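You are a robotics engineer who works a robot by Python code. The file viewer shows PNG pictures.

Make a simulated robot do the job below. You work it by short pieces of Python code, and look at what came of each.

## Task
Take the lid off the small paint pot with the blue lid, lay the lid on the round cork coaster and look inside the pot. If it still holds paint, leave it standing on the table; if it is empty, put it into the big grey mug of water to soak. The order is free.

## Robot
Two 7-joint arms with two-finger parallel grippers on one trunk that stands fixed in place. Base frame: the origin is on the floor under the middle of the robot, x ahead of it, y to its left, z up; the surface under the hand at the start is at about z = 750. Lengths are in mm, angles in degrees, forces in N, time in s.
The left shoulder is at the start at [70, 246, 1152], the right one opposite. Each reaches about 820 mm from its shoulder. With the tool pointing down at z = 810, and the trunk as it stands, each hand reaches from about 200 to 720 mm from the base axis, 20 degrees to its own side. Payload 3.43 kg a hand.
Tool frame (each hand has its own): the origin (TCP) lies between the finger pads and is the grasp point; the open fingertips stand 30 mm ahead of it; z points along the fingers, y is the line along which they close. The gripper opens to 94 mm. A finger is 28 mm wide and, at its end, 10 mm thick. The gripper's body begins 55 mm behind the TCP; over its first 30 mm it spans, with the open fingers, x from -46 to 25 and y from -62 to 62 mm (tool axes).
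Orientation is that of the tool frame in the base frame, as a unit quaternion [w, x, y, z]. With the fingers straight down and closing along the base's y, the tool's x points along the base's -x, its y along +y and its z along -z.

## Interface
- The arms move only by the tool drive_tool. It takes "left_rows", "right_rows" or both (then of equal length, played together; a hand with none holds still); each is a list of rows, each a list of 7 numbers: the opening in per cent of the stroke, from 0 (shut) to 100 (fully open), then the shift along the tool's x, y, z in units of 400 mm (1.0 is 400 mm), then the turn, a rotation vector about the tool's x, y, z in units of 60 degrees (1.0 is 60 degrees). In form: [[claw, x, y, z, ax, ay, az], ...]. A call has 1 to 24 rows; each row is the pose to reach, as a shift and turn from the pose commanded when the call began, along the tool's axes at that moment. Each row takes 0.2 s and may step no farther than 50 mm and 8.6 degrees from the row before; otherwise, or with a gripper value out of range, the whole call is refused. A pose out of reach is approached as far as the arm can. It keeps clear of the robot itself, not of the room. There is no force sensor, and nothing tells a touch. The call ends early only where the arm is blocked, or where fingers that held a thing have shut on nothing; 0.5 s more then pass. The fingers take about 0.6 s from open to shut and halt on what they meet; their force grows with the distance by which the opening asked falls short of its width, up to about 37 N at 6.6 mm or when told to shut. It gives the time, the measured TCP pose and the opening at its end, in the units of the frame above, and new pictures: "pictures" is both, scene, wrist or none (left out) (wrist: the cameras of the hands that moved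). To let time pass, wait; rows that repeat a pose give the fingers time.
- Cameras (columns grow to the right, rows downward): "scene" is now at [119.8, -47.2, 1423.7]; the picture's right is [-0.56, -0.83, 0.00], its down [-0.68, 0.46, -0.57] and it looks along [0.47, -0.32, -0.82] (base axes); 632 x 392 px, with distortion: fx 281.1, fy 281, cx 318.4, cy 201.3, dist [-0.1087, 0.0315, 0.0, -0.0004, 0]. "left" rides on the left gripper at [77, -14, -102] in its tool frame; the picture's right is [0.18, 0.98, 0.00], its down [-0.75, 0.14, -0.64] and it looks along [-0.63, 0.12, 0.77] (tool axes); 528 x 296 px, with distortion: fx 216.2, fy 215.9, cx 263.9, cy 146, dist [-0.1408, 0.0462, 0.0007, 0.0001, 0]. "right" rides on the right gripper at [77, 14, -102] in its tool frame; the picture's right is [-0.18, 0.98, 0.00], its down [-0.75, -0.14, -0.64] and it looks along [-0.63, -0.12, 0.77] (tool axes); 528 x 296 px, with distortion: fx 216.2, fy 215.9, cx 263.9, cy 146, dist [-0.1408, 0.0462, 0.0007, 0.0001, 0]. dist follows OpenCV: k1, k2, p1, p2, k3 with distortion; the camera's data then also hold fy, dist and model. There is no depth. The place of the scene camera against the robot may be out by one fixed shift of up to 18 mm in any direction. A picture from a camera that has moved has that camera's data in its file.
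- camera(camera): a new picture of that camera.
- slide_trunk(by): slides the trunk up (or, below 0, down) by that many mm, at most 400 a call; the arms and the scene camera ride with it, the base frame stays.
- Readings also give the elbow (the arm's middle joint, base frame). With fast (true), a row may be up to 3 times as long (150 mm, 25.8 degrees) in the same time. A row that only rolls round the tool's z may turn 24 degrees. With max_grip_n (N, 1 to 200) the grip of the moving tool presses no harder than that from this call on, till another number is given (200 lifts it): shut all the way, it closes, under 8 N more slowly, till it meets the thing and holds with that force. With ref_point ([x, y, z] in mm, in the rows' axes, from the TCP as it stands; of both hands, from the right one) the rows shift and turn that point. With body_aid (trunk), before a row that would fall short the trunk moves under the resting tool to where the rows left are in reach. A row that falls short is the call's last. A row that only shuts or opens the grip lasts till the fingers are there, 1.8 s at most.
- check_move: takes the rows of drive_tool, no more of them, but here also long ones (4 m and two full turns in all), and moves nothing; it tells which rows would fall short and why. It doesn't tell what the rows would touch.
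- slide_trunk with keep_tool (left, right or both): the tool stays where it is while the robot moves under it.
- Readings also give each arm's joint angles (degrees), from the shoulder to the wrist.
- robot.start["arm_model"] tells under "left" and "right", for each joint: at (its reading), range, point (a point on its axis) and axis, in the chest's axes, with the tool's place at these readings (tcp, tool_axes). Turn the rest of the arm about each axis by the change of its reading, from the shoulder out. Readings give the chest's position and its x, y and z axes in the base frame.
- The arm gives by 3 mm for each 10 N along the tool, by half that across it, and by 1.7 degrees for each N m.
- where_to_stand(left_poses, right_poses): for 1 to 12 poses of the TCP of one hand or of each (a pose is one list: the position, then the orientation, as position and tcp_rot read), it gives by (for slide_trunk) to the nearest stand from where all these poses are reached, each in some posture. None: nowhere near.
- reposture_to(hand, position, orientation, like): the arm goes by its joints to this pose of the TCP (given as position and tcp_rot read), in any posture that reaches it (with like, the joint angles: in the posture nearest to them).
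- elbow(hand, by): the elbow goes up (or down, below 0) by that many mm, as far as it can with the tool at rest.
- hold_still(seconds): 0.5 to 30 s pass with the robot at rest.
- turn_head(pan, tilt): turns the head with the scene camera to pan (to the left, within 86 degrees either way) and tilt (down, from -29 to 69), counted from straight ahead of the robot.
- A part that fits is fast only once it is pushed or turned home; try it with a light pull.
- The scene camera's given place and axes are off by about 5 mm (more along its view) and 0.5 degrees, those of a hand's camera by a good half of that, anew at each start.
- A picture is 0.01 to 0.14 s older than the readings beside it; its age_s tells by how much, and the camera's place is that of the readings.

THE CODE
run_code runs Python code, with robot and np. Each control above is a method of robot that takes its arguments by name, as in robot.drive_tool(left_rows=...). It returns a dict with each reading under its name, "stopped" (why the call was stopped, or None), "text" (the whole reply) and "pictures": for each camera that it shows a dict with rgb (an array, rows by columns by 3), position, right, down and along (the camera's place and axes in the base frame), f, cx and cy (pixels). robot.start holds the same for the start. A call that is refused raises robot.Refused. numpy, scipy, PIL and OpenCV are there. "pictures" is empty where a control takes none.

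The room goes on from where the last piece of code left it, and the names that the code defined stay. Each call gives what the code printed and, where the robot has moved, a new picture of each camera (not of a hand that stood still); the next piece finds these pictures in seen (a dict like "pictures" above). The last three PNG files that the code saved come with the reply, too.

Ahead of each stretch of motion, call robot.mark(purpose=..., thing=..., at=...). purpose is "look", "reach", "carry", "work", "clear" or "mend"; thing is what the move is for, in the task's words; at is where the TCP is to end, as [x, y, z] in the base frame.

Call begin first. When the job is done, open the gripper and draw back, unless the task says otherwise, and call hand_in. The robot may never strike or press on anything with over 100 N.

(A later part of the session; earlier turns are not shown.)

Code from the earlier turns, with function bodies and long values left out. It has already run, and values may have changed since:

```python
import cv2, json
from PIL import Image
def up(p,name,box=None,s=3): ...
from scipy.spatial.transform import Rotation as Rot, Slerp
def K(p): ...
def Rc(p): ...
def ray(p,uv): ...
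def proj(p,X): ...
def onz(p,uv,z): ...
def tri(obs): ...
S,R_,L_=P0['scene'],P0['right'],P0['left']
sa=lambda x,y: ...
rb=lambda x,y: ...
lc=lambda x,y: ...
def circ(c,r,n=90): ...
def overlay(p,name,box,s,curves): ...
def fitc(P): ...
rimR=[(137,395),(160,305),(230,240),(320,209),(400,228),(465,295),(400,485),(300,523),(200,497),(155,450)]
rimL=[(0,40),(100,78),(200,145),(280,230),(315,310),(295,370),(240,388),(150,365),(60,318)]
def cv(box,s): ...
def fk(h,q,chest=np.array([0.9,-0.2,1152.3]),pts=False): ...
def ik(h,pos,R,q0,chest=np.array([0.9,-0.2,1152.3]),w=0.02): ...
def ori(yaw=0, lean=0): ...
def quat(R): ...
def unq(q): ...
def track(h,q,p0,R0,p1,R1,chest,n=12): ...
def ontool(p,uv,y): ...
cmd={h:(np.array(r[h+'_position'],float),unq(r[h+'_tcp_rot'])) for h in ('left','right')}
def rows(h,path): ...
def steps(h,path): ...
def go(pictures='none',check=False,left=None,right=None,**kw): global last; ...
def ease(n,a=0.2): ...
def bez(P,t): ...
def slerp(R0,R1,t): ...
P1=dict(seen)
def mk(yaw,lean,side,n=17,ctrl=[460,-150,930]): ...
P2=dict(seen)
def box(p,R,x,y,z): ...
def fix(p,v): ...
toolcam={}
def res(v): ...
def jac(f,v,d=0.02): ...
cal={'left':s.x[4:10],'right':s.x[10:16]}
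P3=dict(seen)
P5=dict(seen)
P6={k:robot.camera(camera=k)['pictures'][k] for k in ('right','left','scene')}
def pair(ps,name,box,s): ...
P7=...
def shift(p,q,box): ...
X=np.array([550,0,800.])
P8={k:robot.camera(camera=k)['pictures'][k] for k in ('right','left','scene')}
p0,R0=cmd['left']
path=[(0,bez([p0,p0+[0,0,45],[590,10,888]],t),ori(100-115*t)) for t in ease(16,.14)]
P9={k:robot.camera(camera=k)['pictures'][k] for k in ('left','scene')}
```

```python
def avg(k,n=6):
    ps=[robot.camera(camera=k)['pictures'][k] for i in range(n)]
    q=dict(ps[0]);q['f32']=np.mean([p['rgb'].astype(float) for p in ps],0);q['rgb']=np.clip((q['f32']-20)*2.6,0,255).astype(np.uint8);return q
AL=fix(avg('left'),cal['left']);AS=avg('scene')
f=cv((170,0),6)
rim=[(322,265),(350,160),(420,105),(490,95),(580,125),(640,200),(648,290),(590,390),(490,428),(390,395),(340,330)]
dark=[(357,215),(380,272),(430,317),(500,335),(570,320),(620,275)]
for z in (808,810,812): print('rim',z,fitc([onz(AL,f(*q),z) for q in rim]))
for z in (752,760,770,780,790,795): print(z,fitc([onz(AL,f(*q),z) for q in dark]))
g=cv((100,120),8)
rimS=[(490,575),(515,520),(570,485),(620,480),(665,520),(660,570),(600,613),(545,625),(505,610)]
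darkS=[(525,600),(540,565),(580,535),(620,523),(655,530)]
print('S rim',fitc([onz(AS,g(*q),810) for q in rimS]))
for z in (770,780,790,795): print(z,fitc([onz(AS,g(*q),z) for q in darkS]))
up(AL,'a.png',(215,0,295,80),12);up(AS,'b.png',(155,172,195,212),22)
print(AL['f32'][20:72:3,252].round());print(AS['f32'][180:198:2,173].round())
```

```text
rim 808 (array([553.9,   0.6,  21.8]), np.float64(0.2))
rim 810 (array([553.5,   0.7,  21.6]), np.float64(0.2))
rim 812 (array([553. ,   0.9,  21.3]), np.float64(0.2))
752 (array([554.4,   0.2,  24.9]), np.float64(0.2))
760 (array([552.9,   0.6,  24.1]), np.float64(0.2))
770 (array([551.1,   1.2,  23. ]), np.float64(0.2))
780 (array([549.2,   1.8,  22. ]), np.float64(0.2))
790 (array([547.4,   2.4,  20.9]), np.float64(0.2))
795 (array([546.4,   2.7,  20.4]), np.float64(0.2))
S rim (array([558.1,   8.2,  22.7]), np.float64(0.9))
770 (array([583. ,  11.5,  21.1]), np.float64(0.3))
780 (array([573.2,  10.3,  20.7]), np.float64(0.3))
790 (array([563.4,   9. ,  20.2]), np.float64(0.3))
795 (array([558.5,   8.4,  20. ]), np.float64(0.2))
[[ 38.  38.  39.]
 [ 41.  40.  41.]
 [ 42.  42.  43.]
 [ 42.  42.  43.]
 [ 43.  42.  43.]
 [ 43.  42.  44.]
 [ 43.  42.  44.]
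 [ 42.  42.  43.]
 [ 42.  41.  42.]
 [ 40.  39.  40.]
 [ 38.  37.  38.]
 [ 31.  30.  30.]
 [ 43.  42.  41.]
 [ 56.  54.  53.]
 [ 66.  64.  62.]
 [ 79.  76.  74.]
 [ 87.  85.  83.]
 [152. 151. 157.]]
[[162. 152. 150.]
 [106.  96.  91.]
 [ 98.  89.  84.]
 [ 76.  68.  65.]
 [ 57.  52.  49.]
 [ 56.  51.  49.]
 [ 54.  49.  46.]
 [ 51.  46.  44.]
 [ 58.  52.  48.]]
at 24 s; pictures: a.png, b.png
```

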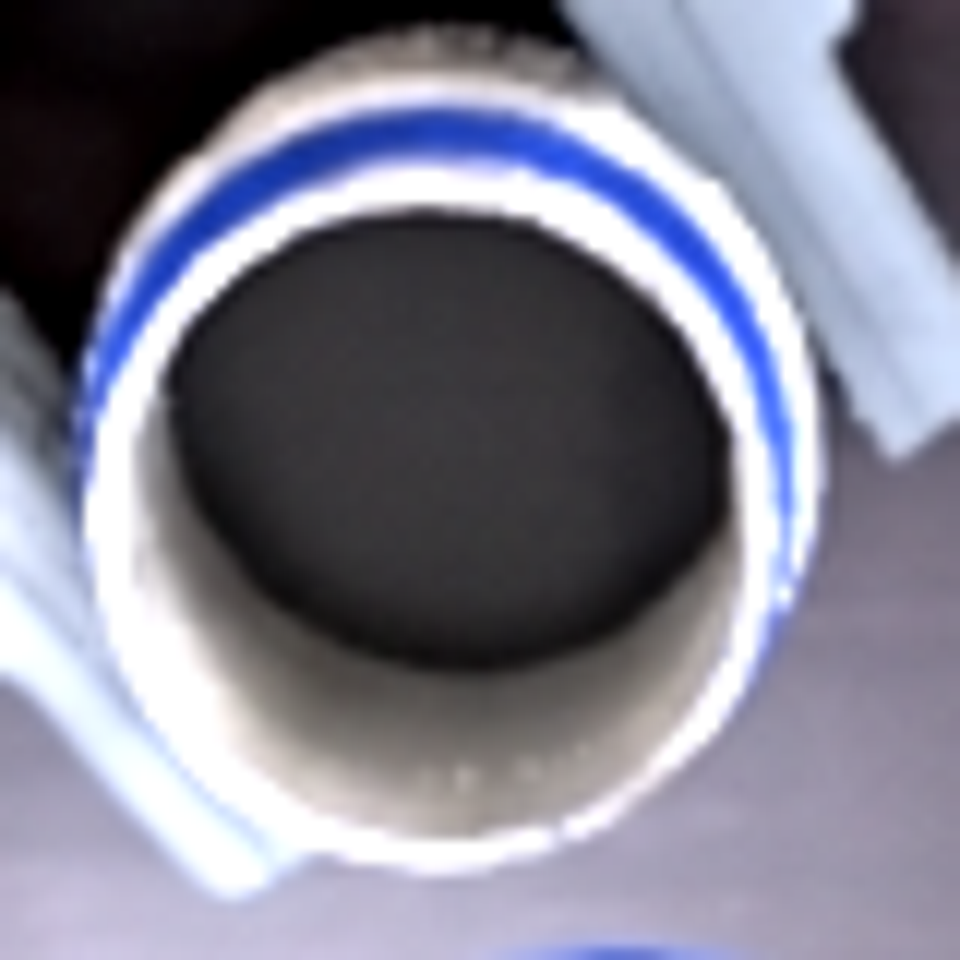

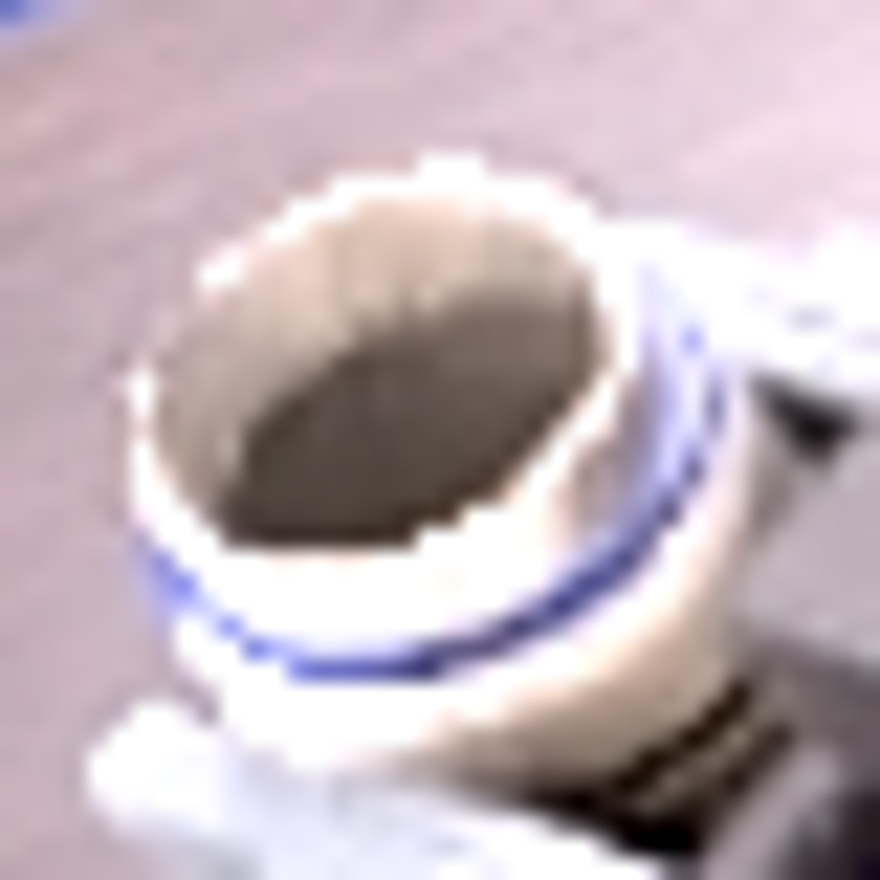

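```python
h_=cv((215,0),12)
ring=[(85,370),(140,250),(260,145),(440,102),(600,150),(730,270),(795,430),(790,580)]
for z in (797,799):print('ring',z,fitc([onz(AL,h_(*q),z) for q in ring]))
overlay(AL,'a.png',(215,0,295,80),12,[circ([553.5,0.7,756],27.3),circ([553.5,0.7,755],24.7),circ([553.5,0.7,790],27.3)])
# coaster
def cork(p):
    hsv=cv2.cvtColor(cv2.GaussianBlur(p['rgb'],(3,3),0),cv2.COLOR_RGB2HSV)
    m=((hsv[...,0]>8)&(hsv[...,0]<32)&(hsv[...,1]>60)&(hsv[...,2]>105)).astype(np.uint8)
    cs,_=cv2.findContours(m,cv2.RETR_EXTERNAL,cv2.CHAIN_APPROX_NONE);c=max(cs,key=cv2.contourArea)[:,0]
    return c[(c[:,0]>1)&(c[:,1]>1)&(c[:,0]<526)]
for P in (P3,P5,P6,P7,P8):
    p=fix(P['left'],cal['left']);c=cork(p)
    print([fitc([onz(p,u,z) for u in c[::4]])[0] for z in (751,754,757)])
up(P6['left'],'b.png',(430,0,528,110),8)
```

```text
ring 797 (array([554. ,   0.2,  25.5]), np.float64(0.2))
ring 799 (array([553.5,   0.3,  25.2]), np.float64(0.2))
[array([760.9,  60.8,  50.6]), array([758.7,  59.1,  49.9]), array([756.5,  57.4,  49.2])]
[array([763.5,  61.7,  50.9]), array([760.6,  59.5,  50.1]), array([757.6,  57.3,  49.3])]
[array([760.9,  58.6,  50.3]), array([757.4,  58.9,  49.5]), array([753.9,  59.3,  48.6])]
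[array([760.4,  61.6,  50.3]), array([757.6,  59.5,  49.5]), array([754.7,  57.3,  48.7])]
[array([762.5,  63.5,  50.5]), array([759.7,  61.4,  49.7]), array([756.9,  59.3,  48.9])]
at 24 s; pictures: a.png, b.png
```

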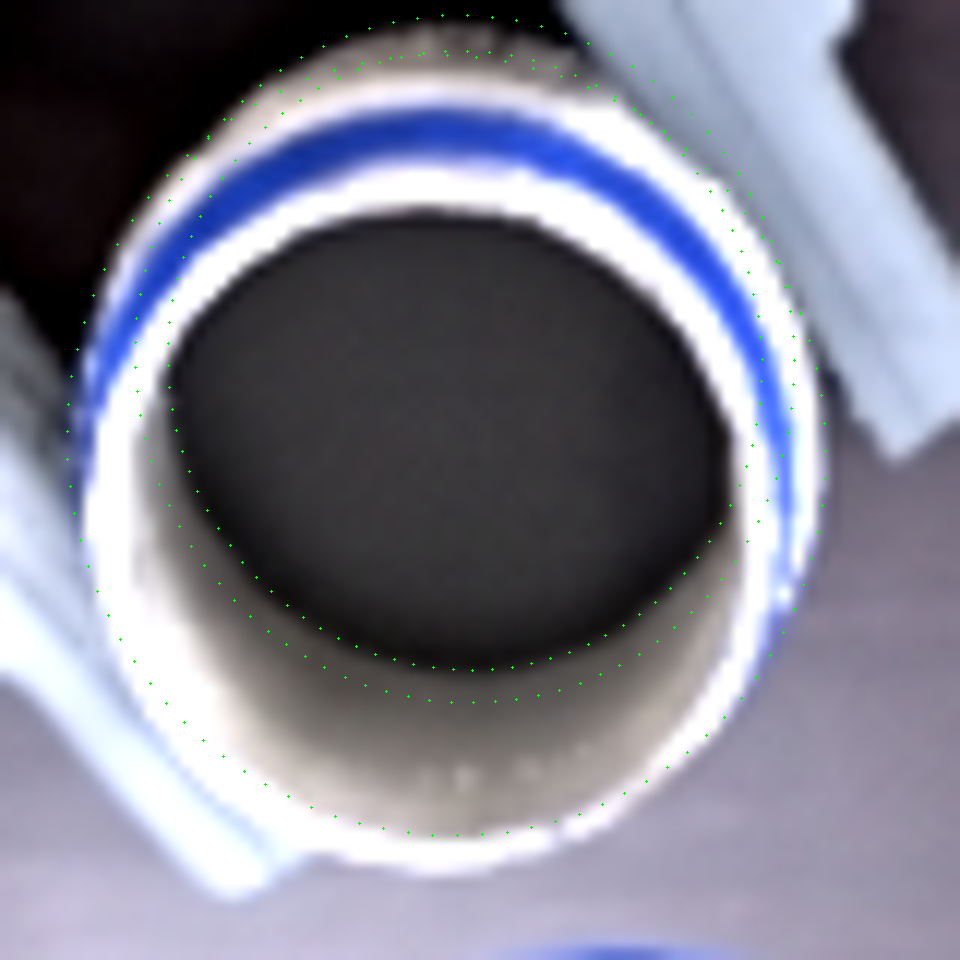

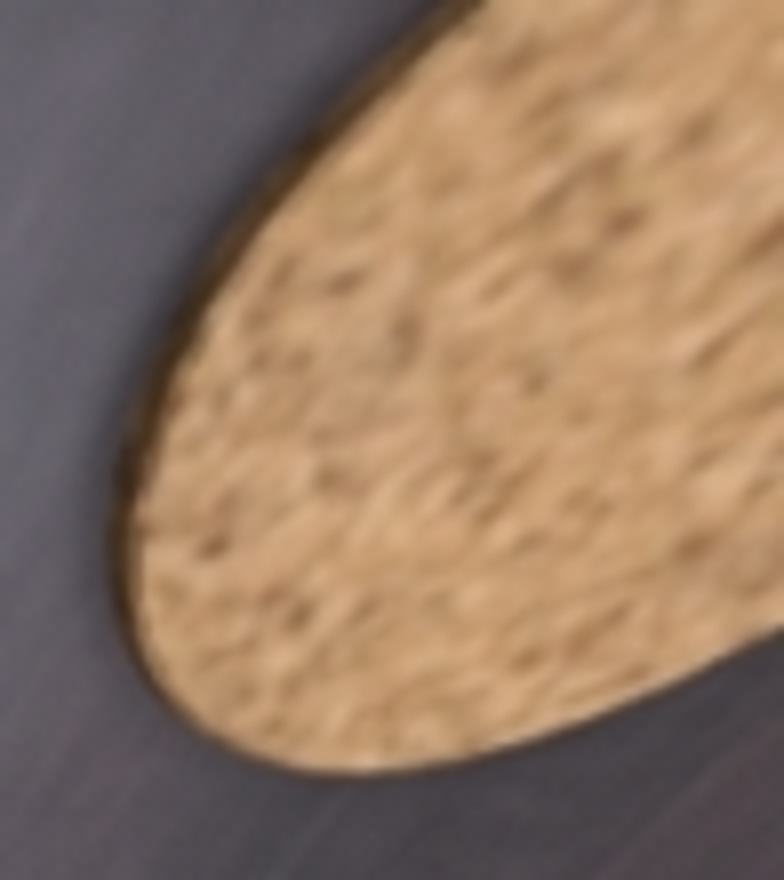

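```python
co=np.array([758.5,59.5,754.3]);hd=Rot.from_euler('z',-15,degrees=True).apply([1,0,0])
p0,R0=cmd['left']
def plan(lean,off):
    R=ori(-15,lean);pT=co-hd*(25.5+off)-R.apply([25.5,0,32.2])+[0,0,1]
    return [(0,bez([p0,[715,62,880],pT+[0,0,8]],t),slerp(R0,R,min(1,t*1.15))) for t in ease(11,.25)],pT,R
for off in (5,10):
    for lean in (26,28,30,32):
        path,pT,R=plan(lean,off)
        print(off,lean,pT.round(),steps('left',path),robot.check_move(left_rows=rows('left',path+[(0,pT+hd*3-[0,0,7],R)]))['text'][:130])
```

```text
5 26 [738.  65. 795.] (np.float64(26.5), np.float64(3.62)) every row is in reach
5 28 [736.  65. 796.] (np.float64(26.4), np.float64(3.9)) every row is in reach
5 30 [735.  66. 796.] (np.float64(26.3), np.float64(4.18)) every row is in reach
5 32 [733.  66. 796.] (np.float64(26.3), np.float64(4.46)) every row is in reach
10 26 [733.  66. 795.] (np.float64(26.2), np.float64(3.62)) every row is in reach
10 28 [731.  67. 796.] (np.float64(26.2), np.float64(3.9)) every row is in reach
10 30 [730.  67. 796.] (np.float64(26.1), np.float64(4.18)) every row is in reach
10 32 [729.  68. 796.] (np.float64(26.0), np.float64(4.46)) every row is in reach
at 24 s; pictures: scene
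```

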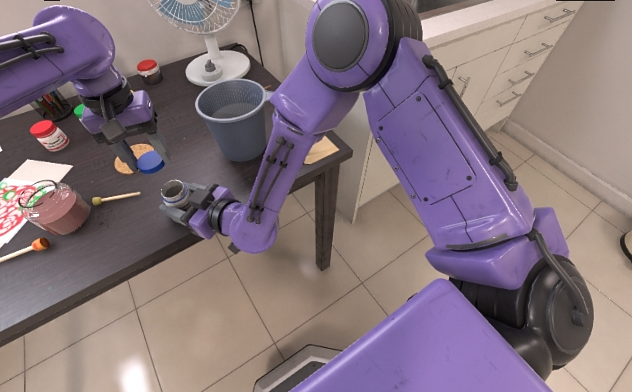

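```python
path,pT,RT=plan(26,7)
robot.mark(purpose='carry',thing='blue lid',at=[float(x) for x in (pT-[0,0,5]).round()])
r=go(left=path)
P10={k:robot.camera(camera=k)['pictures'][k] for k in ('left','scene')}
p=fix(P10['left'],cal['left'])
overlay(p,'a.png',(170,30,370,200),5,[circ(co,50)])
up(P10['scene'],'b.png',(80,100,230,240),7)
```

```text
t 27.1 stopped None chest [0.5, 0.6, 970.5]
  left [737.3, 67.3, 802.4] err [ 1.7  1.7 -1. ] [ 0.2 -0.  -0.1] w 49.4 [106.9, -1.7, 39.9, 39.5, -29.6, -59.0, 30.1]
  right [543.5, -3.9, 773.4] err [ 1.  -0.  -2.2] [-0.1 -0.   0.2] w 52.9 [124.1, 2.0, 26.9, 116.9, -31.1, 73.4, -41.8]
at 27 s; pictures: scene, left, a.png, b.png
```

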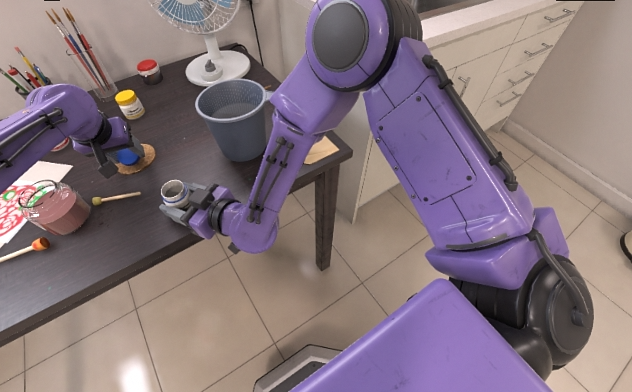

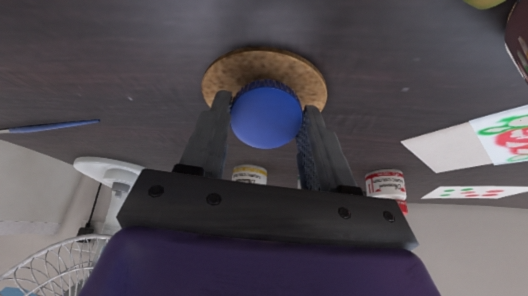

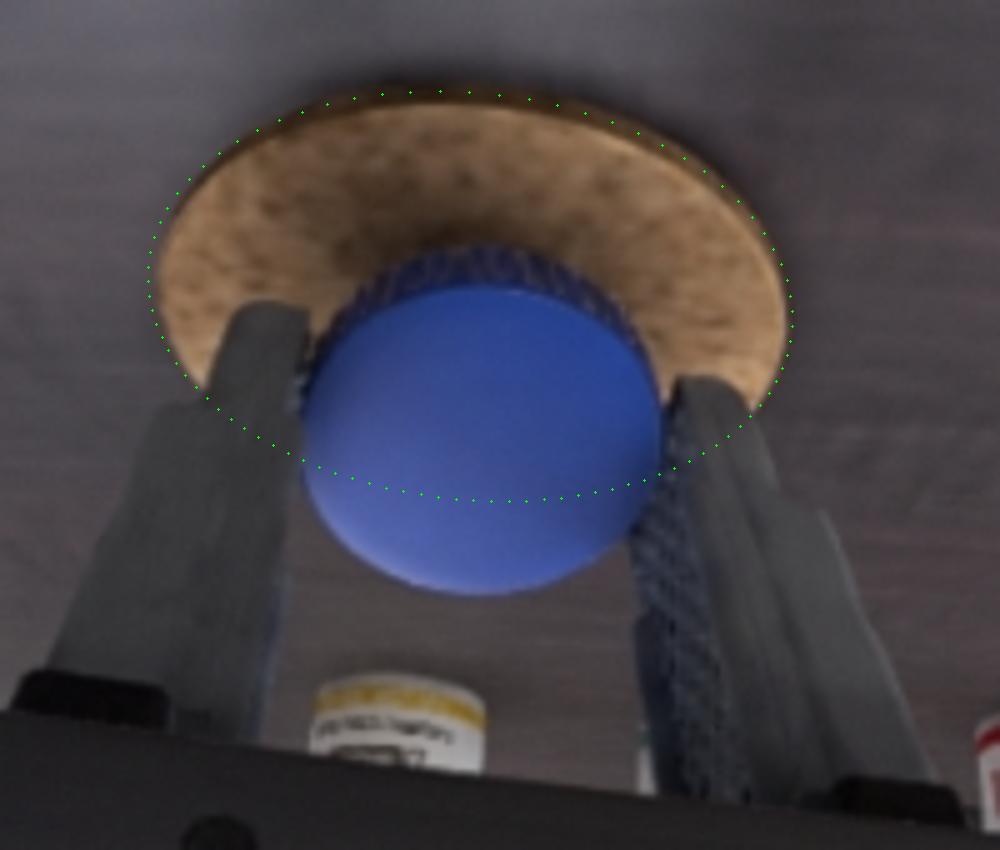

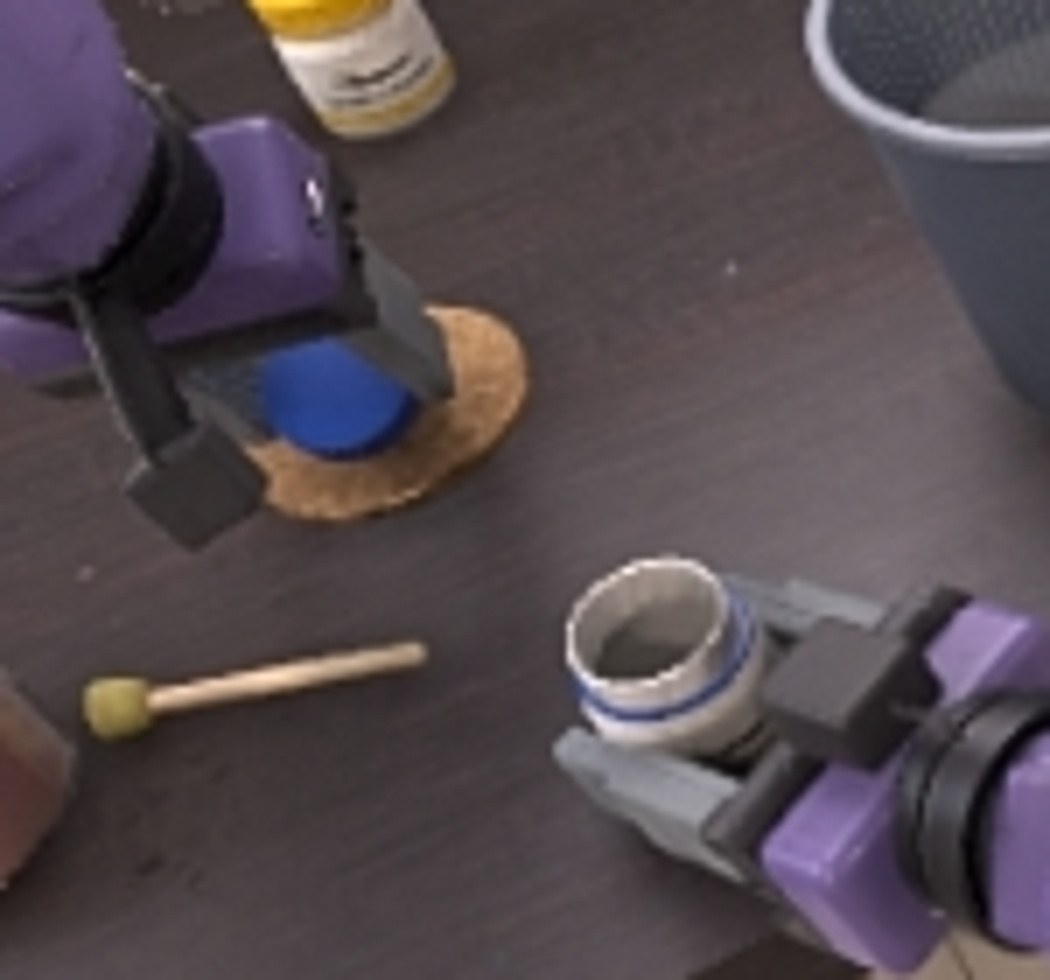

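```python
p0,_=cmd['left'];pD=np.array([p0[0],p0[1],789.3])+hd*2
path=[(0,p0+(pD-p0)*t,RT) for t in (.35,.65,.85,1)]
r=go(left=path,max_grip_n=5,pictures='wrist')
Image.fromarray(r['pictures']['left']['rgb']).save('a.png')
robot.mark(purpose='clear',thing='blue lid',at=[600,215,965])
path=[(56,pD,RT),(68,pD,RT)]
path+=[(68+26*t,bez([pD,pD+[-45,12,130],[600,215,965]],t),slerp(RT,ori(-5,10),t)) for t in ease(10,.3)]
go(check=True,left=path)
r=go(left=path)
P11={k:robot.camera(camera=k)['pictures'][k] for k in ('left','scene')}
up(P11['scene'],'b.png',(90,60,310,240),5)
```

```text
t 28.3 stopped None chest [0.3, 0.3, 971.2]
  left [737.2, 66.9, 788.2] err [-0.3  1.8 -1.1] [ 0.2 -0.  -0.1] w 50.2 [104.7, -1.3, 42.3, 38.8, -33.3, -58.5, 30.8]
  right [543.3, -3.9, 773.4] err [ 0.8 -0.  -2.2] [-0.1  0.1  0.2] w 52.9 [124.0, 1.9, 26.9, 116.8, -31.1, 73.5, -41.8]
{'left': (np.float64(41.9), np.float64(2.69))}
every row is in reach
t 31.5 stopped None chest [0.5, 0.3, 970.8]
  left [599.1, 214.7, 964.3] err [-0.9 -0.3 -0.7] [ 0.1  0.2 -0.3] w 91.5 [141.1, 24.1, 37.6, 75.6, -17.5, -88.3, 47.5]
  right [543.4, -3.9, 773.4] err [ 0.9 -0.  -2.2] [-0.1 -0.1  0. ] w 52.9 [124.0, 2.0, 26.9, 116.8, -31.1, 73.5, -41.8]
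at 31 s; pictures: scene, left, a.png, b.png
```

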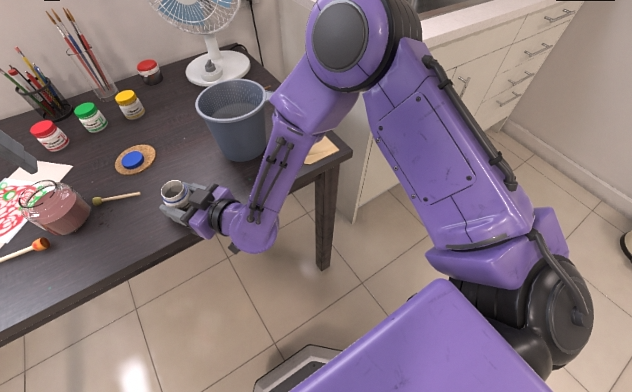

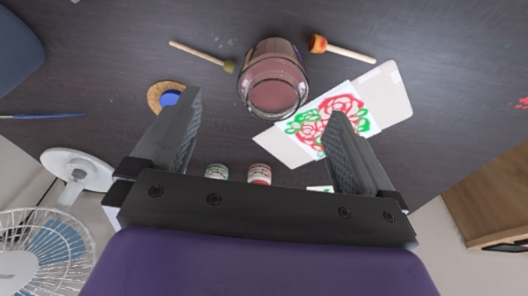

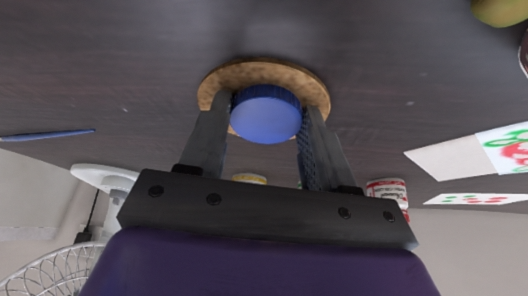

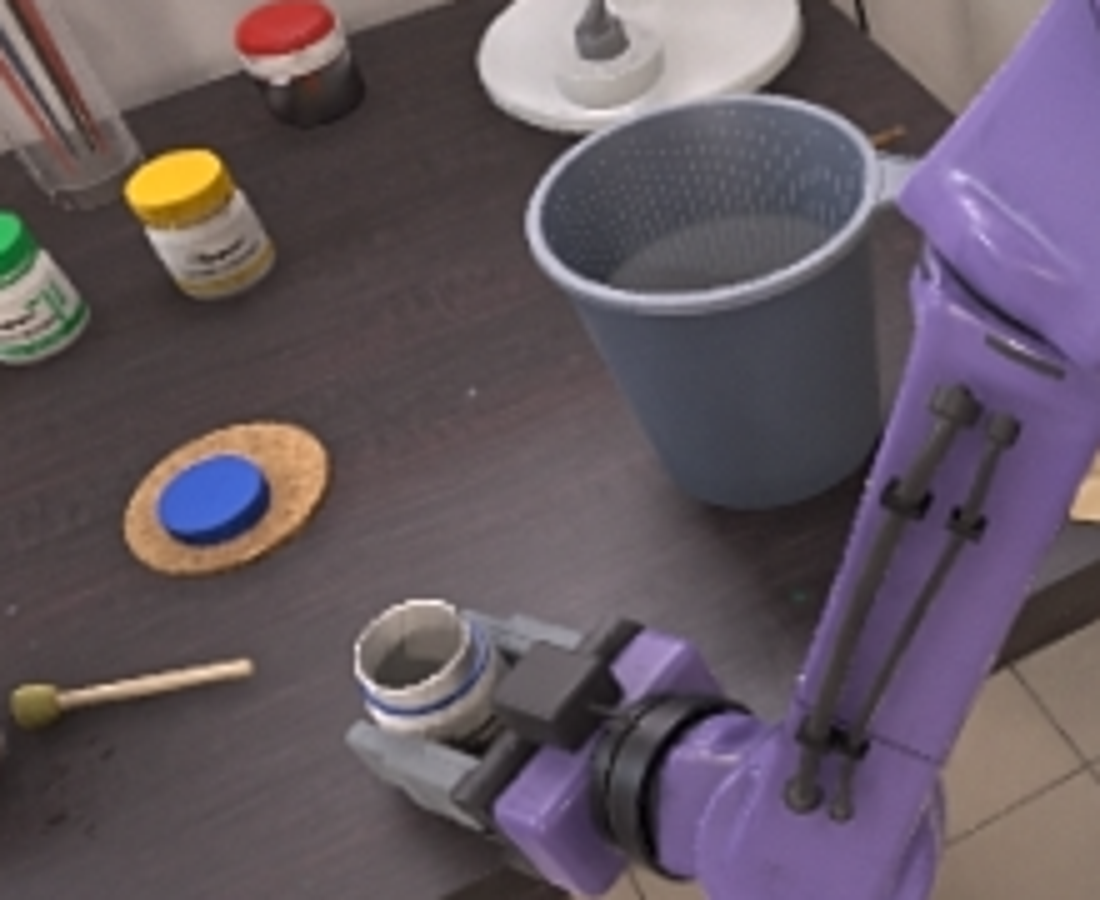

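```python
for z in (882,885,888):
    print(z,fitc([onz(fix(R_,cal['right']),rb(*q),z) for q in rimR]),fitc([onz(fix(L_,cal['left']),lc(*q),z) for q in rimL]))
tc=fix(toolcam['right'],cal['right'])
print('body corners',[onz(tc,np.array(q)/2,-55).round() for q in [(820,336),(258,404)]])
mug=np.array([647,-185,885.])
cs=[circ(mug,75),circ(mug,69),circ([647,-185,751],54)]
overlay(fix(P1['right'],cal['right']),'a.png',(220,60,420,200),5,cs)
overlay(fix(P9['left'],cal['left']),'b.png',(0,60,200,260),4,cs)
overlay(fix(P2['left'],cal['left']),'c.png',(330,100,480,240),6,cs)
p0,R0=cmd['right'];q0=np.array(r['right_joint angles']);ch=np.array(r['chest position'])
def mk2(yaw,side,n=18):
    R1=ori(yaw,0);p1=mug+[0,0,62]+R1.apply([3,0,0]);out=[]
    for t in ease(n,.15):
        s=np.clip((t-.08)/.92,0,1)
        out.append((0,bez([p0,p0+[-5,0,130],[565,-110,975],p1],t),slerp(R0,R1,s)*Rot.from_euler('x',side*4*s*(1-s),degrees=True)))
    return out,(0,p1-[0,0,137],R1)
for yaw in (10,30):
  for side in (-14,-7,0,7,14):
    p,g=mk2(yaw,side);q=q0;mx=0
    for w,pp,R in p+[g]:
        qn,e=ik('right',pp,R,q,ch);mx=max(mx,np.abs(qn-q).max());q=qn
    print(yaw,side,steps('right',p),q.round(),round(mx),robot.check_move(right_rows=rows('right',p+[g]))['text'][:150])
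```

```text
882 (array([ 646.7, -184.8,   74.9]), np.float64(1.3)) (array([ 648.3, -189.9,   75.6]), np.float64(2.2))
885 (array([ 645.1, -185.2,   74.3]), np.float64(1.3)) (array([ 646.9, -186.8,   75. ]), np.float64(2.2))
888 (array([ 643.5, -185.5,   73.6]), np.float64(1.2)) (array([ 645.4, -183.6,   74.5]), np.float64(2.2))
body corners [array([ 23.,  46., -55.]), array([ 24., -47., -55.])]
10 -14 (np.float64(22.7), np.float64(6.74)) [123.  -1.  11.  57.  13. -79.  23.] 25 every row is in reach
10 -7 (np.float64(22.7), np.float64(6.08)) [123.  -4.   4.  57.  21. -79.  19.] 24 every row is in reach
10 0 (np.float64(22.7), np.float64(5.69)) [124.  -8.  -2.  57.  29. -79.  15.] 24 every row is in reach
10 7 (np.float64(22.7), np.float64(6.22)) [ 114.   25.   55.   70.   90.   84. -172.] 51 every row is in reach
10 14 (np.float64(22.7), np.float64(7.14)) [ 114.   25.   55.   70.   90.   84. -172.] 34 right hand would fall short: row 14, 15, 16, 17, 18, 19 (row 14: joint 7 at its end (1 is at the shoulder); short by 8.0 mm and 2.0 degrees; another p
30 -14 (np.float64(22.7), np.float64(6.53)) [122.   4.  18.  57.   4. -80.   7.] 24 every row is in reach
30 -7 (np.float64(22.7), np.float64(5.8)) [123.   0.  12.  57.  12. -79.   3.] 25 every row is in reach
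30 0 (np.float64(22.7), np.float64(5.54)) [123.  -4.   5.  57.  20. -79.  -1.] 25 every row is in reach
30 7 (np.float64(22.7), np.float64(5.8)) [123.  -8.  -2.  57.  29. -79.  -4.] 24 every row is in reach
30 14 (np.float64(22.7), np.float64(6.53)) [123. -10.  -5.  57.  33. -79.  -6.] 24 right hand would fall short: row 13, 14, 15, 16, 17, 18, 19 (row 13: joint 7 at its end (1 is at the shoulder); short by 10.0 mm and 4.0 degrees; anot
at 31 s; pictures: scene, a.png, b.png, c.png
```

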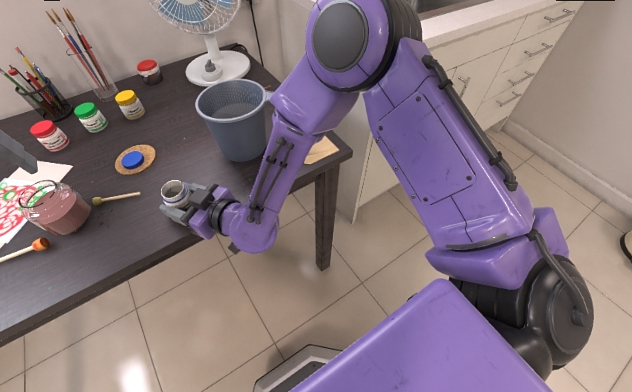

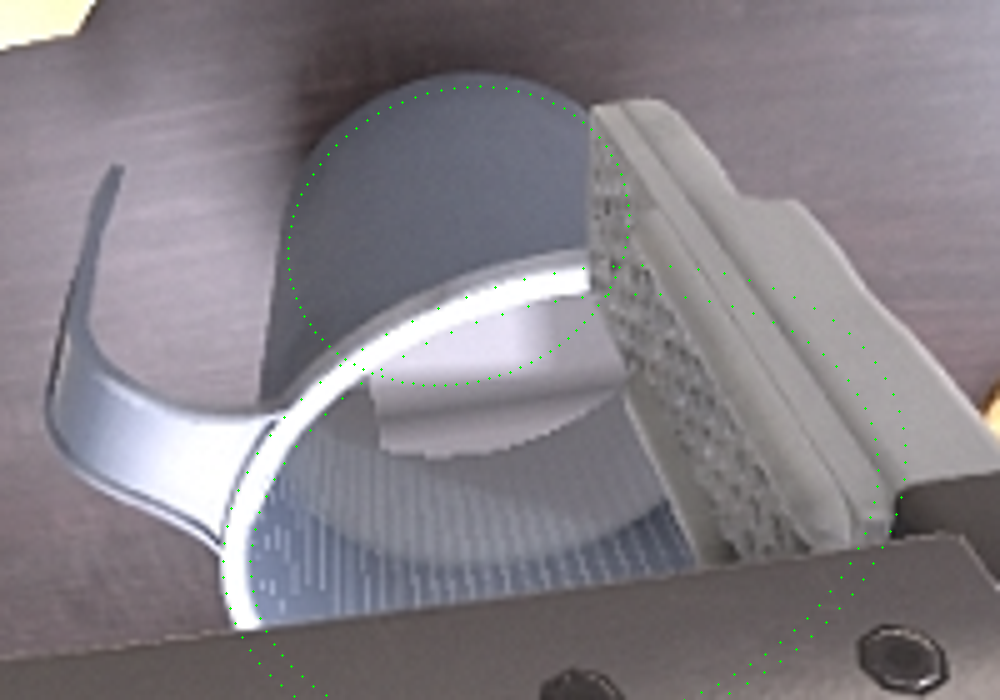

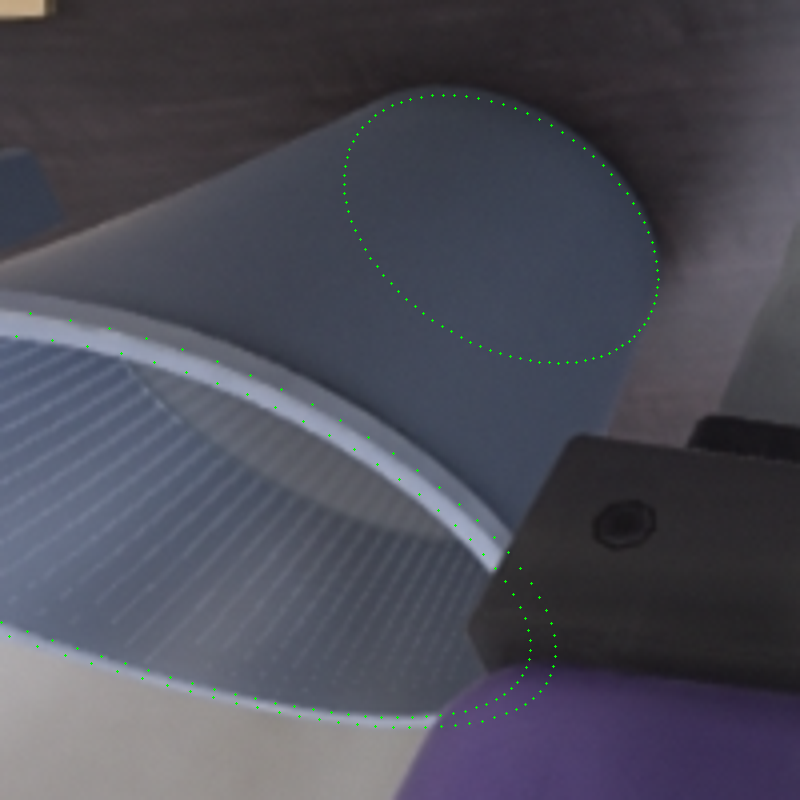

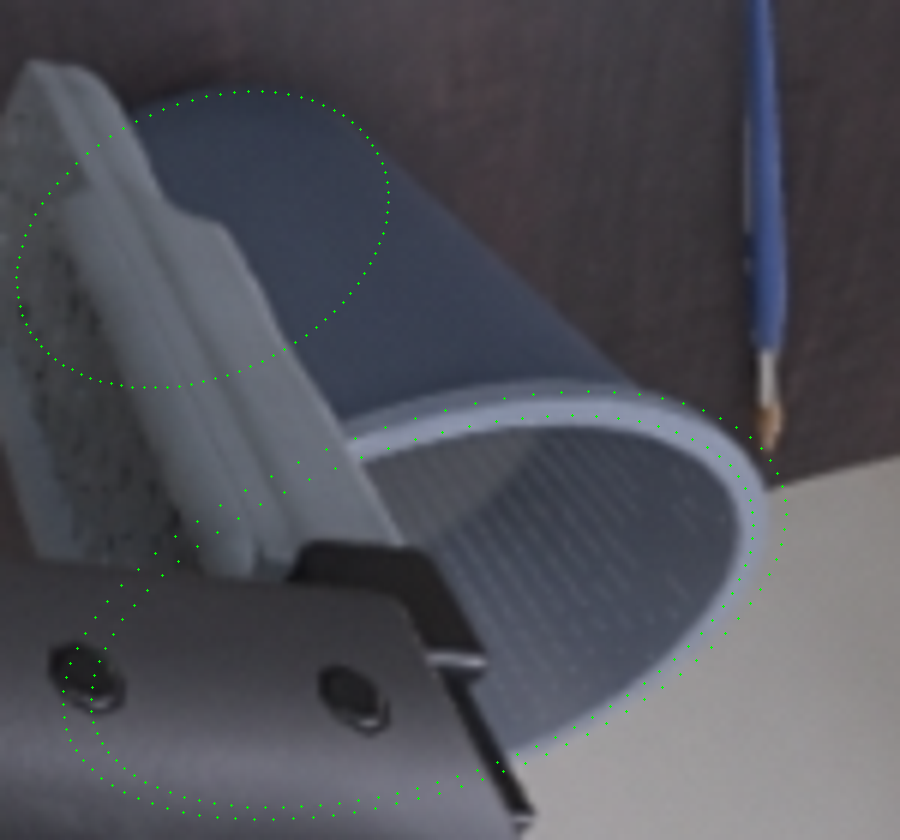

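```python
mug=np.array([645.5,-185.5,885.])
path,g=mk2(30,-7)
rimC=circ(mug,75,120);worst=[]
for w,p,R in path:
    B=np.vstack([box(p,R,(-42,27),(-42,42),(-55,43)),box(p,R,(-30,30),(-55,55),(-55,-120)),box(p,R,(60,100),(-5,35),(-85,-130)),box(p,R,(-50,50),(-50,50),(-130,-240))])
    worst.append((round(np.linalg.norm(B[:,None]-rimC,axis=2).min()),round(min([999]+[482-b[0] for b in B[168:] if b[2]<755]))))
print(worst)
t=robot.check_move(right_rows=rows('right',path+[g]))['text'];print(t)
if min(w[0] for w in worst)>15 and min(w[1] for w in worst)>15 and 'every row' in t:
    robot.mark(purpose='carry',thing='empty paint pot',at=[643,-187,812])
    r=go(right=path,max_grip_n=200)
    P12={k:robot.camera(camera=k)['pictures'][k] for k in ('right','scene')}
    overlay(fix(P12['right'],cal['right']),'a.png',(120,0,420,200),4,[circ(mug,74),circ(mug,68)])
    up(P12['scene'],'b.png',(140,0,320,170),6)
```

```text
[(107, 20), (99, 20), (86, 26), (74, 999), (67, 999), (61, 999), (56, 999), (46, 999), (32, 999), (17, 999), (1, 999), (9, 999), (16, 999), (20, 999), (23, 999), (23, 999), (26, 999), (26, 999)]
every row is in reach
at 31 s; pictures: scene
```

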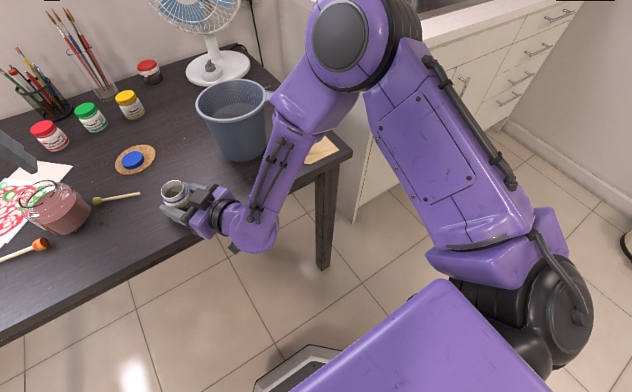

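```python
def mk2(yaw,side,n=18):
    R1=ori(yaw,0);p1=mug+[0,0,62]+R1.apply([3,0,0]);out=[]
    for t in ease(n,.2):
        s=np.clip((t-.08)/.92,0,1)
        out.append((0,bez([p0,p0+[-5,0,160],[585,-130,1025],p1],t),slerp(R0,R1,s)*Rot.from_euler('x',side*4*s*(1-s),degrees=True)))
    return out,(0,p1-[0,0,137],R1)
for side in (-14,-7,0,7):
    p,g=mk2(30,side);print(side,steps('right',p),robot.check_move(right_rows=rows('right',p+[g]))['text'][:100])
path,g=mk2(30,-7);worst=[]
for w,p,R in path:
    B=np.vstack([box(p,R,(-42,27),(-42,42),(-55,43)),box(p,R,(-30,30),(-55,55),(-55,-120)),box(p,R,(60,100),(-5,35),(-85,-130)),box(p,R,(-50,50),(-50,50),(-130,-240))])
    worst.append((round(np.linalg.norm(B[:,None]-rimC,axis=2).min()),round(min([999]+[482-b[0] for b in B[168:] if b[2]<755]))))
print(worst)
t=robot.check_move(right_rows=rows('right',path+[g]))['text'];print(t)
if min(w[0] for w in worst)>15 and min(w[1] for w in worst)>15 and 'every row' in t:
    robot.mark(purpose='carry',thing='empty paint pot',at=[643,-187,812])
    r=go(right=path,max_grip_n=200)
    P12={k:robot.camera(camera=k)['pictures'][k] for k in ('right','scene')}
    overlay(fix(P12['right'],cal['right']),'a.png',(120,0,420,200),4,[circ(mug,74),circ(mug,68)])
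    up(P12['scene'],'b.png',(140,0,320,170),6)
```

```text
-14 (np.float64(28.6), np.float64(6.72)) every row is in reach
-7 (np.float64(28.6), np.float64(6.11)) every row is in reach
0 (np.float64(28.6), np.float64(5.89)) every row is in reach
7 (np.float64(28.6), np.float64(6.11)) every row is in reach
[(107, 20), (99, 20), (88, 24), (75, 999), (68, 999), (62, 999), (52, 999), (39, 999), (26, 999), (23, 999), (32, 999), (39, 999), (42, 999), (40, 999), (34, 999), (31, 999), (27, 999), (26, 999)]
every row is in reach
t 35.5 stopped None chest [0.5, 0.3, 970.8]
  left [599.3, 214.7, 964.2] err [-0.7 -0.3 -0.8] [ 0.1  0.2 -0.3] w 91.5 [141.1, 24.0, 37.6, 75.5, -17.5, -88.3, 47.5]
  right [643.5, -187.4, 948.0] err [ 0.6 -0.4  1. ] [-0.1 -0.3  0.1] w 53.1 [130.1, 0.1, 13.9, 45.6, 21.3, -102.9, 11.9]
at 35 s; pictures: scene, right, a.png, b.png
```

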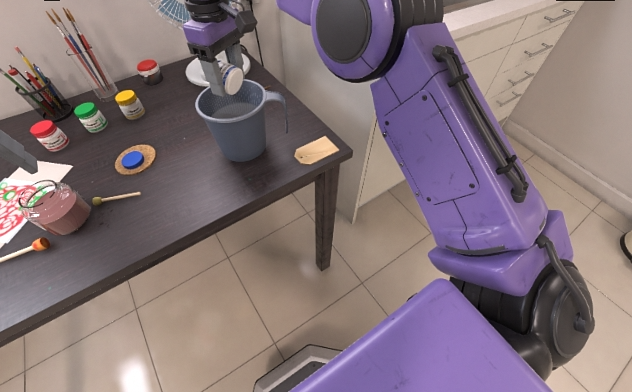

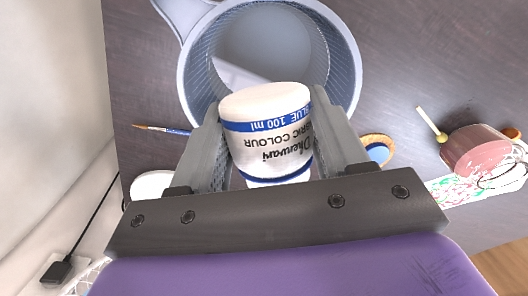

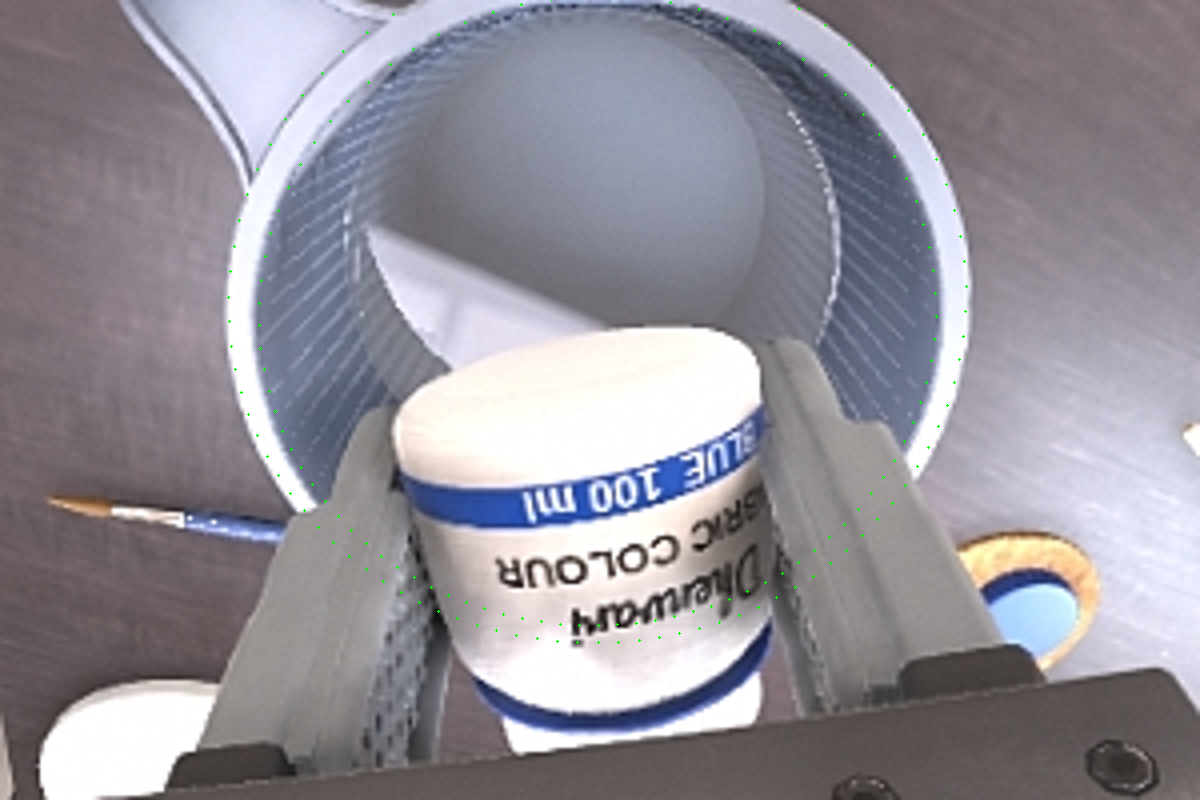

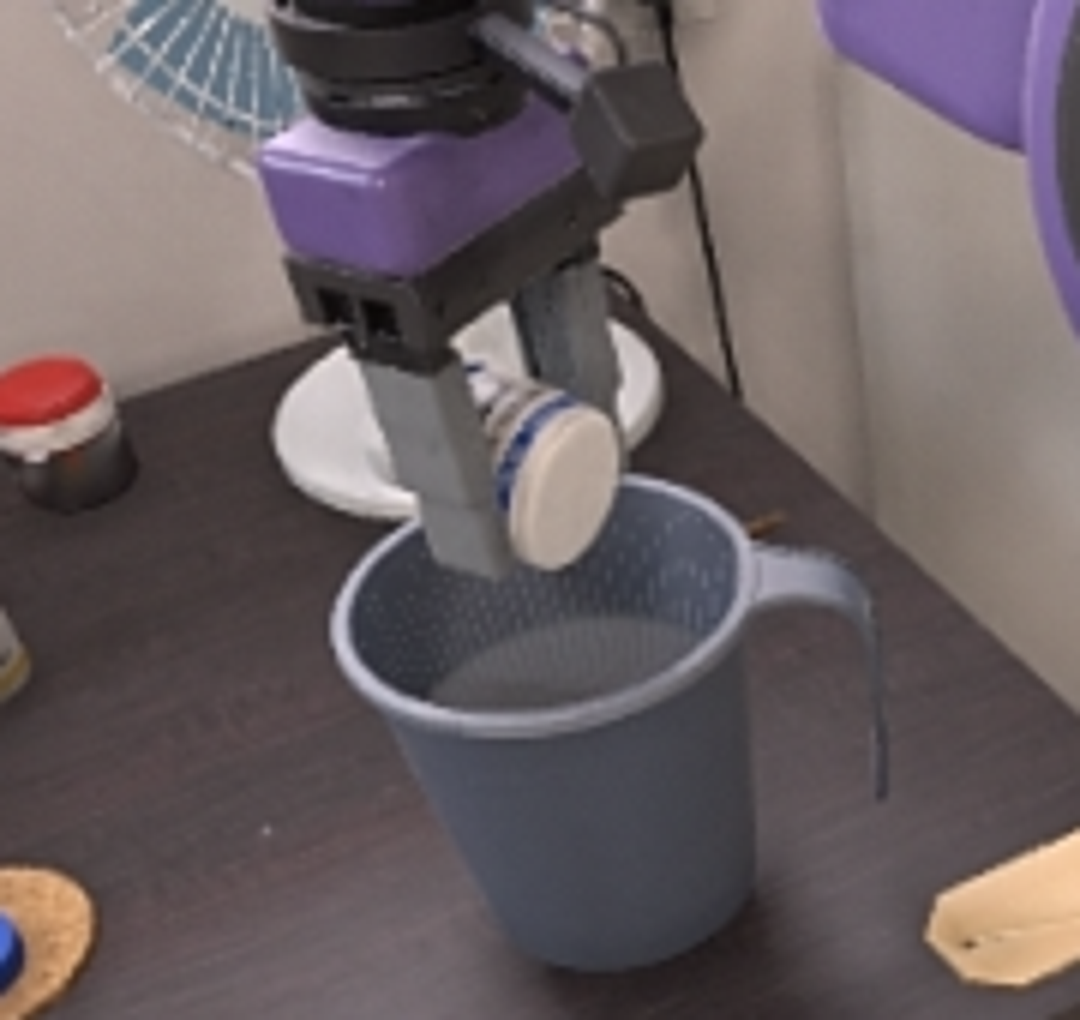

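```python
pw=fix(P12['right'],cal['right']);f=cv((120,0),4)
for z in (825,832,838):print('water',z,fitc([onz(pw,f(*q),z) for q in [(347,220),(360,320),(400,385),(835,290),(838,220),(800,130),(730,60)]]))
for z in (753,758):print('floor',z,fitc([onz(pw,f(*q),z) for q in [(765,190),(745,115),(690,55),(600,28),(500,60),(440,140),(735,300)]]))
p0,R1=cmd['right'];pIn=np.array([mug[0],mug[1],809.])+R1.apply([1.5,0,0])
path=[(0,p0+(pIn-p0)*t,R1) for t in ease(13,.35)]
r=go(right=path)
P13={k:robot.camera(camera=k)['pictures'][k] for k in ('right','scene')}
up(P13['scene'],'b.png',(140,0,320,170),6)
```

```text
water 825 (array([ 648. , -184.3,   63. ]), np.float64(1.6))
water 832 (array([ 645.6, -185.3,   61. ]), np.float64(1.6))
water 838 (array([ 643.5, -186.1,   59.3]), np.float64(1.5))
floor 753 (array([ 650.2, -181. ,   56.1]), np.float64(0.7))
floor 758 (array([ 648.9, -181.6,   55.1]), np.float64(0.7))
t 38.4 stopped None chest [0.5, 0.3, 970.8]
  left [599.3, 214.6, 964.2] err [-0.7 -0.4 -0.8] [ 0.1  0.2 -0.3] w 91.5 [141.1, 24.0, 37.6, 75.5, -17.5, -88.3, 47.5]
  right [644.0, -186.3, 808.8] err [-0.2 -0.1 -0.2] [-0.1 -0.3  0.1] w 53.8 [123.0, -0.5, 10.9, 57.0, 12.6, -78.7, 2.5]
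at 38 s; pictures: scene, right, b.png
```

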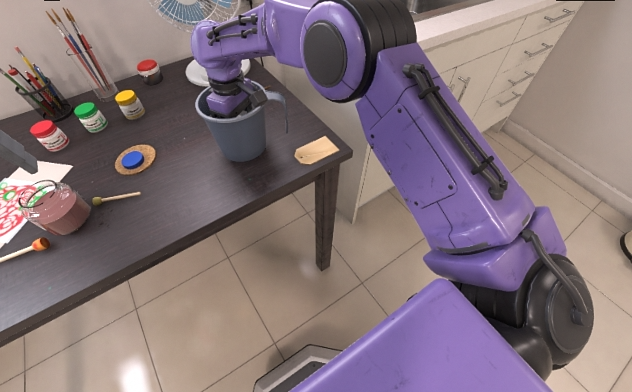

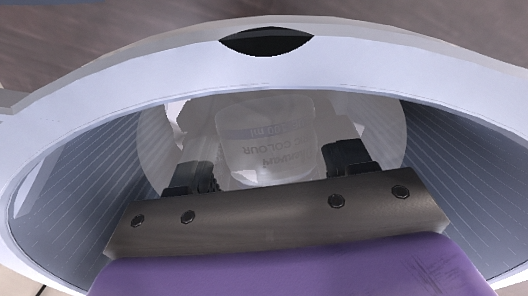

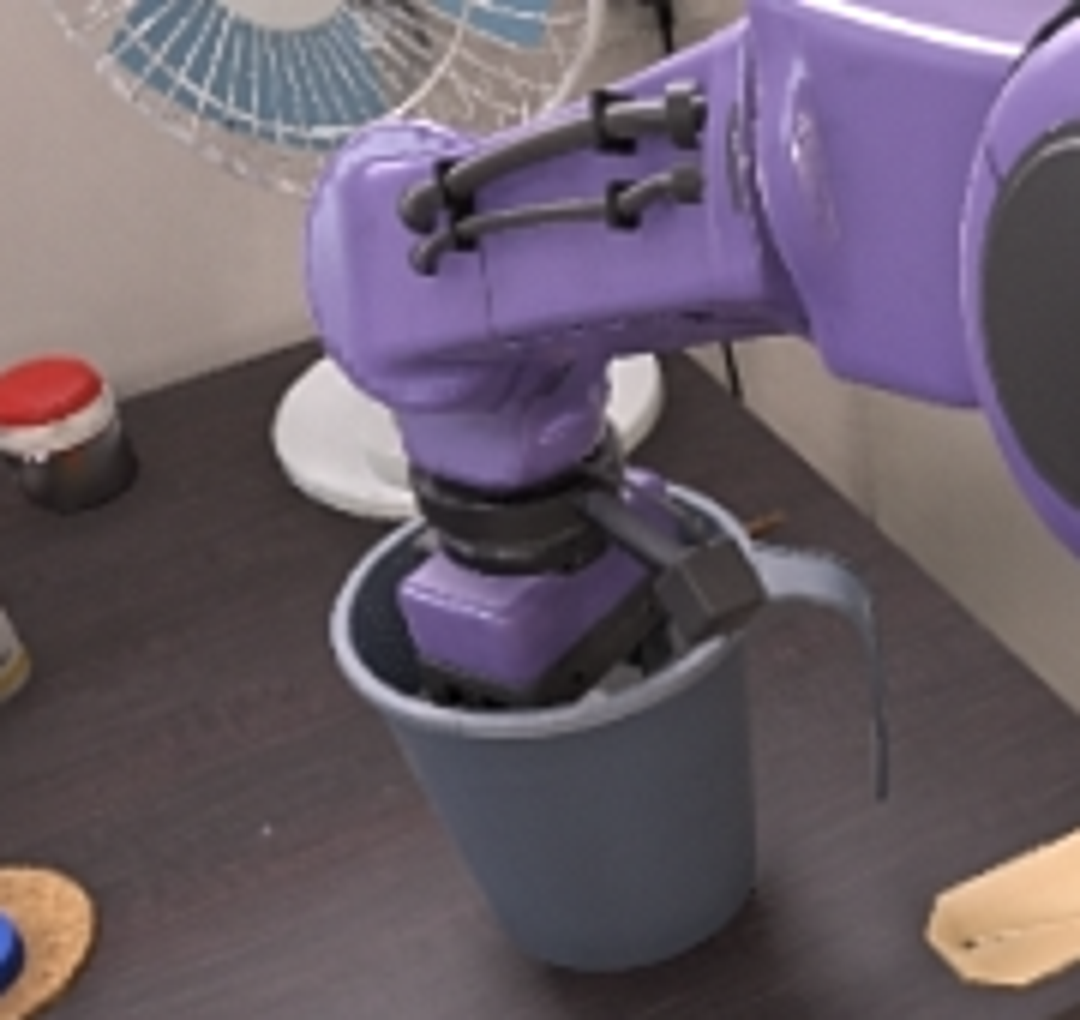

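```python
pOut=np.array([632,-190,995.])
robot.mark(purpose='clear',thing='empty paint pot',at=[632,-190,995])
path=[(59,pIn,R1),(66,pIn,R1)]
for t in ease(11,.35):
    z=pIn[2]+(pOut[2]-pIn[2])*t;s=np.clip((z-925)/70,0,1)
    p=pIn+(pOut-pIn)*s;p[2]=z
    path.append((66+28*s,p,R1))
go(check=True,right=path)
r=go(right=path)
P14={k:robot.camera(camera=k)['pictures'][k] for k in ('right','scene')}
up(P14['right'],'a.png',(160,0,420,170),5)
pair([P1['scene'],P14['scene']],'b.png',(0,40,360,280),3)
```

```text
{'right': (np.float64(26.2), np.float64(0.0))}
every row is in reach
t 42.0 stopped None chest [0.6, 0.3, 970.8]
  left [599.4, 214.7, 964.1] err [-0.6 -0.3 -0.9] [ 0.1  0.2 -0.3] w 91.5 [141.1, 24.0, 37.6, 75.5, -17.5, -88.4, 47.5]
  right [631.3, -190.8, 994.3] err [-0.7 -0.8 -0.7] [-0.1 -0.1  0.1] w 92.3 [132.9, 0.4, 14.7, 42.5, 25.2, -111.4, 15.7]
at 42 s; pictures: scene, right, a.png, b.png
```

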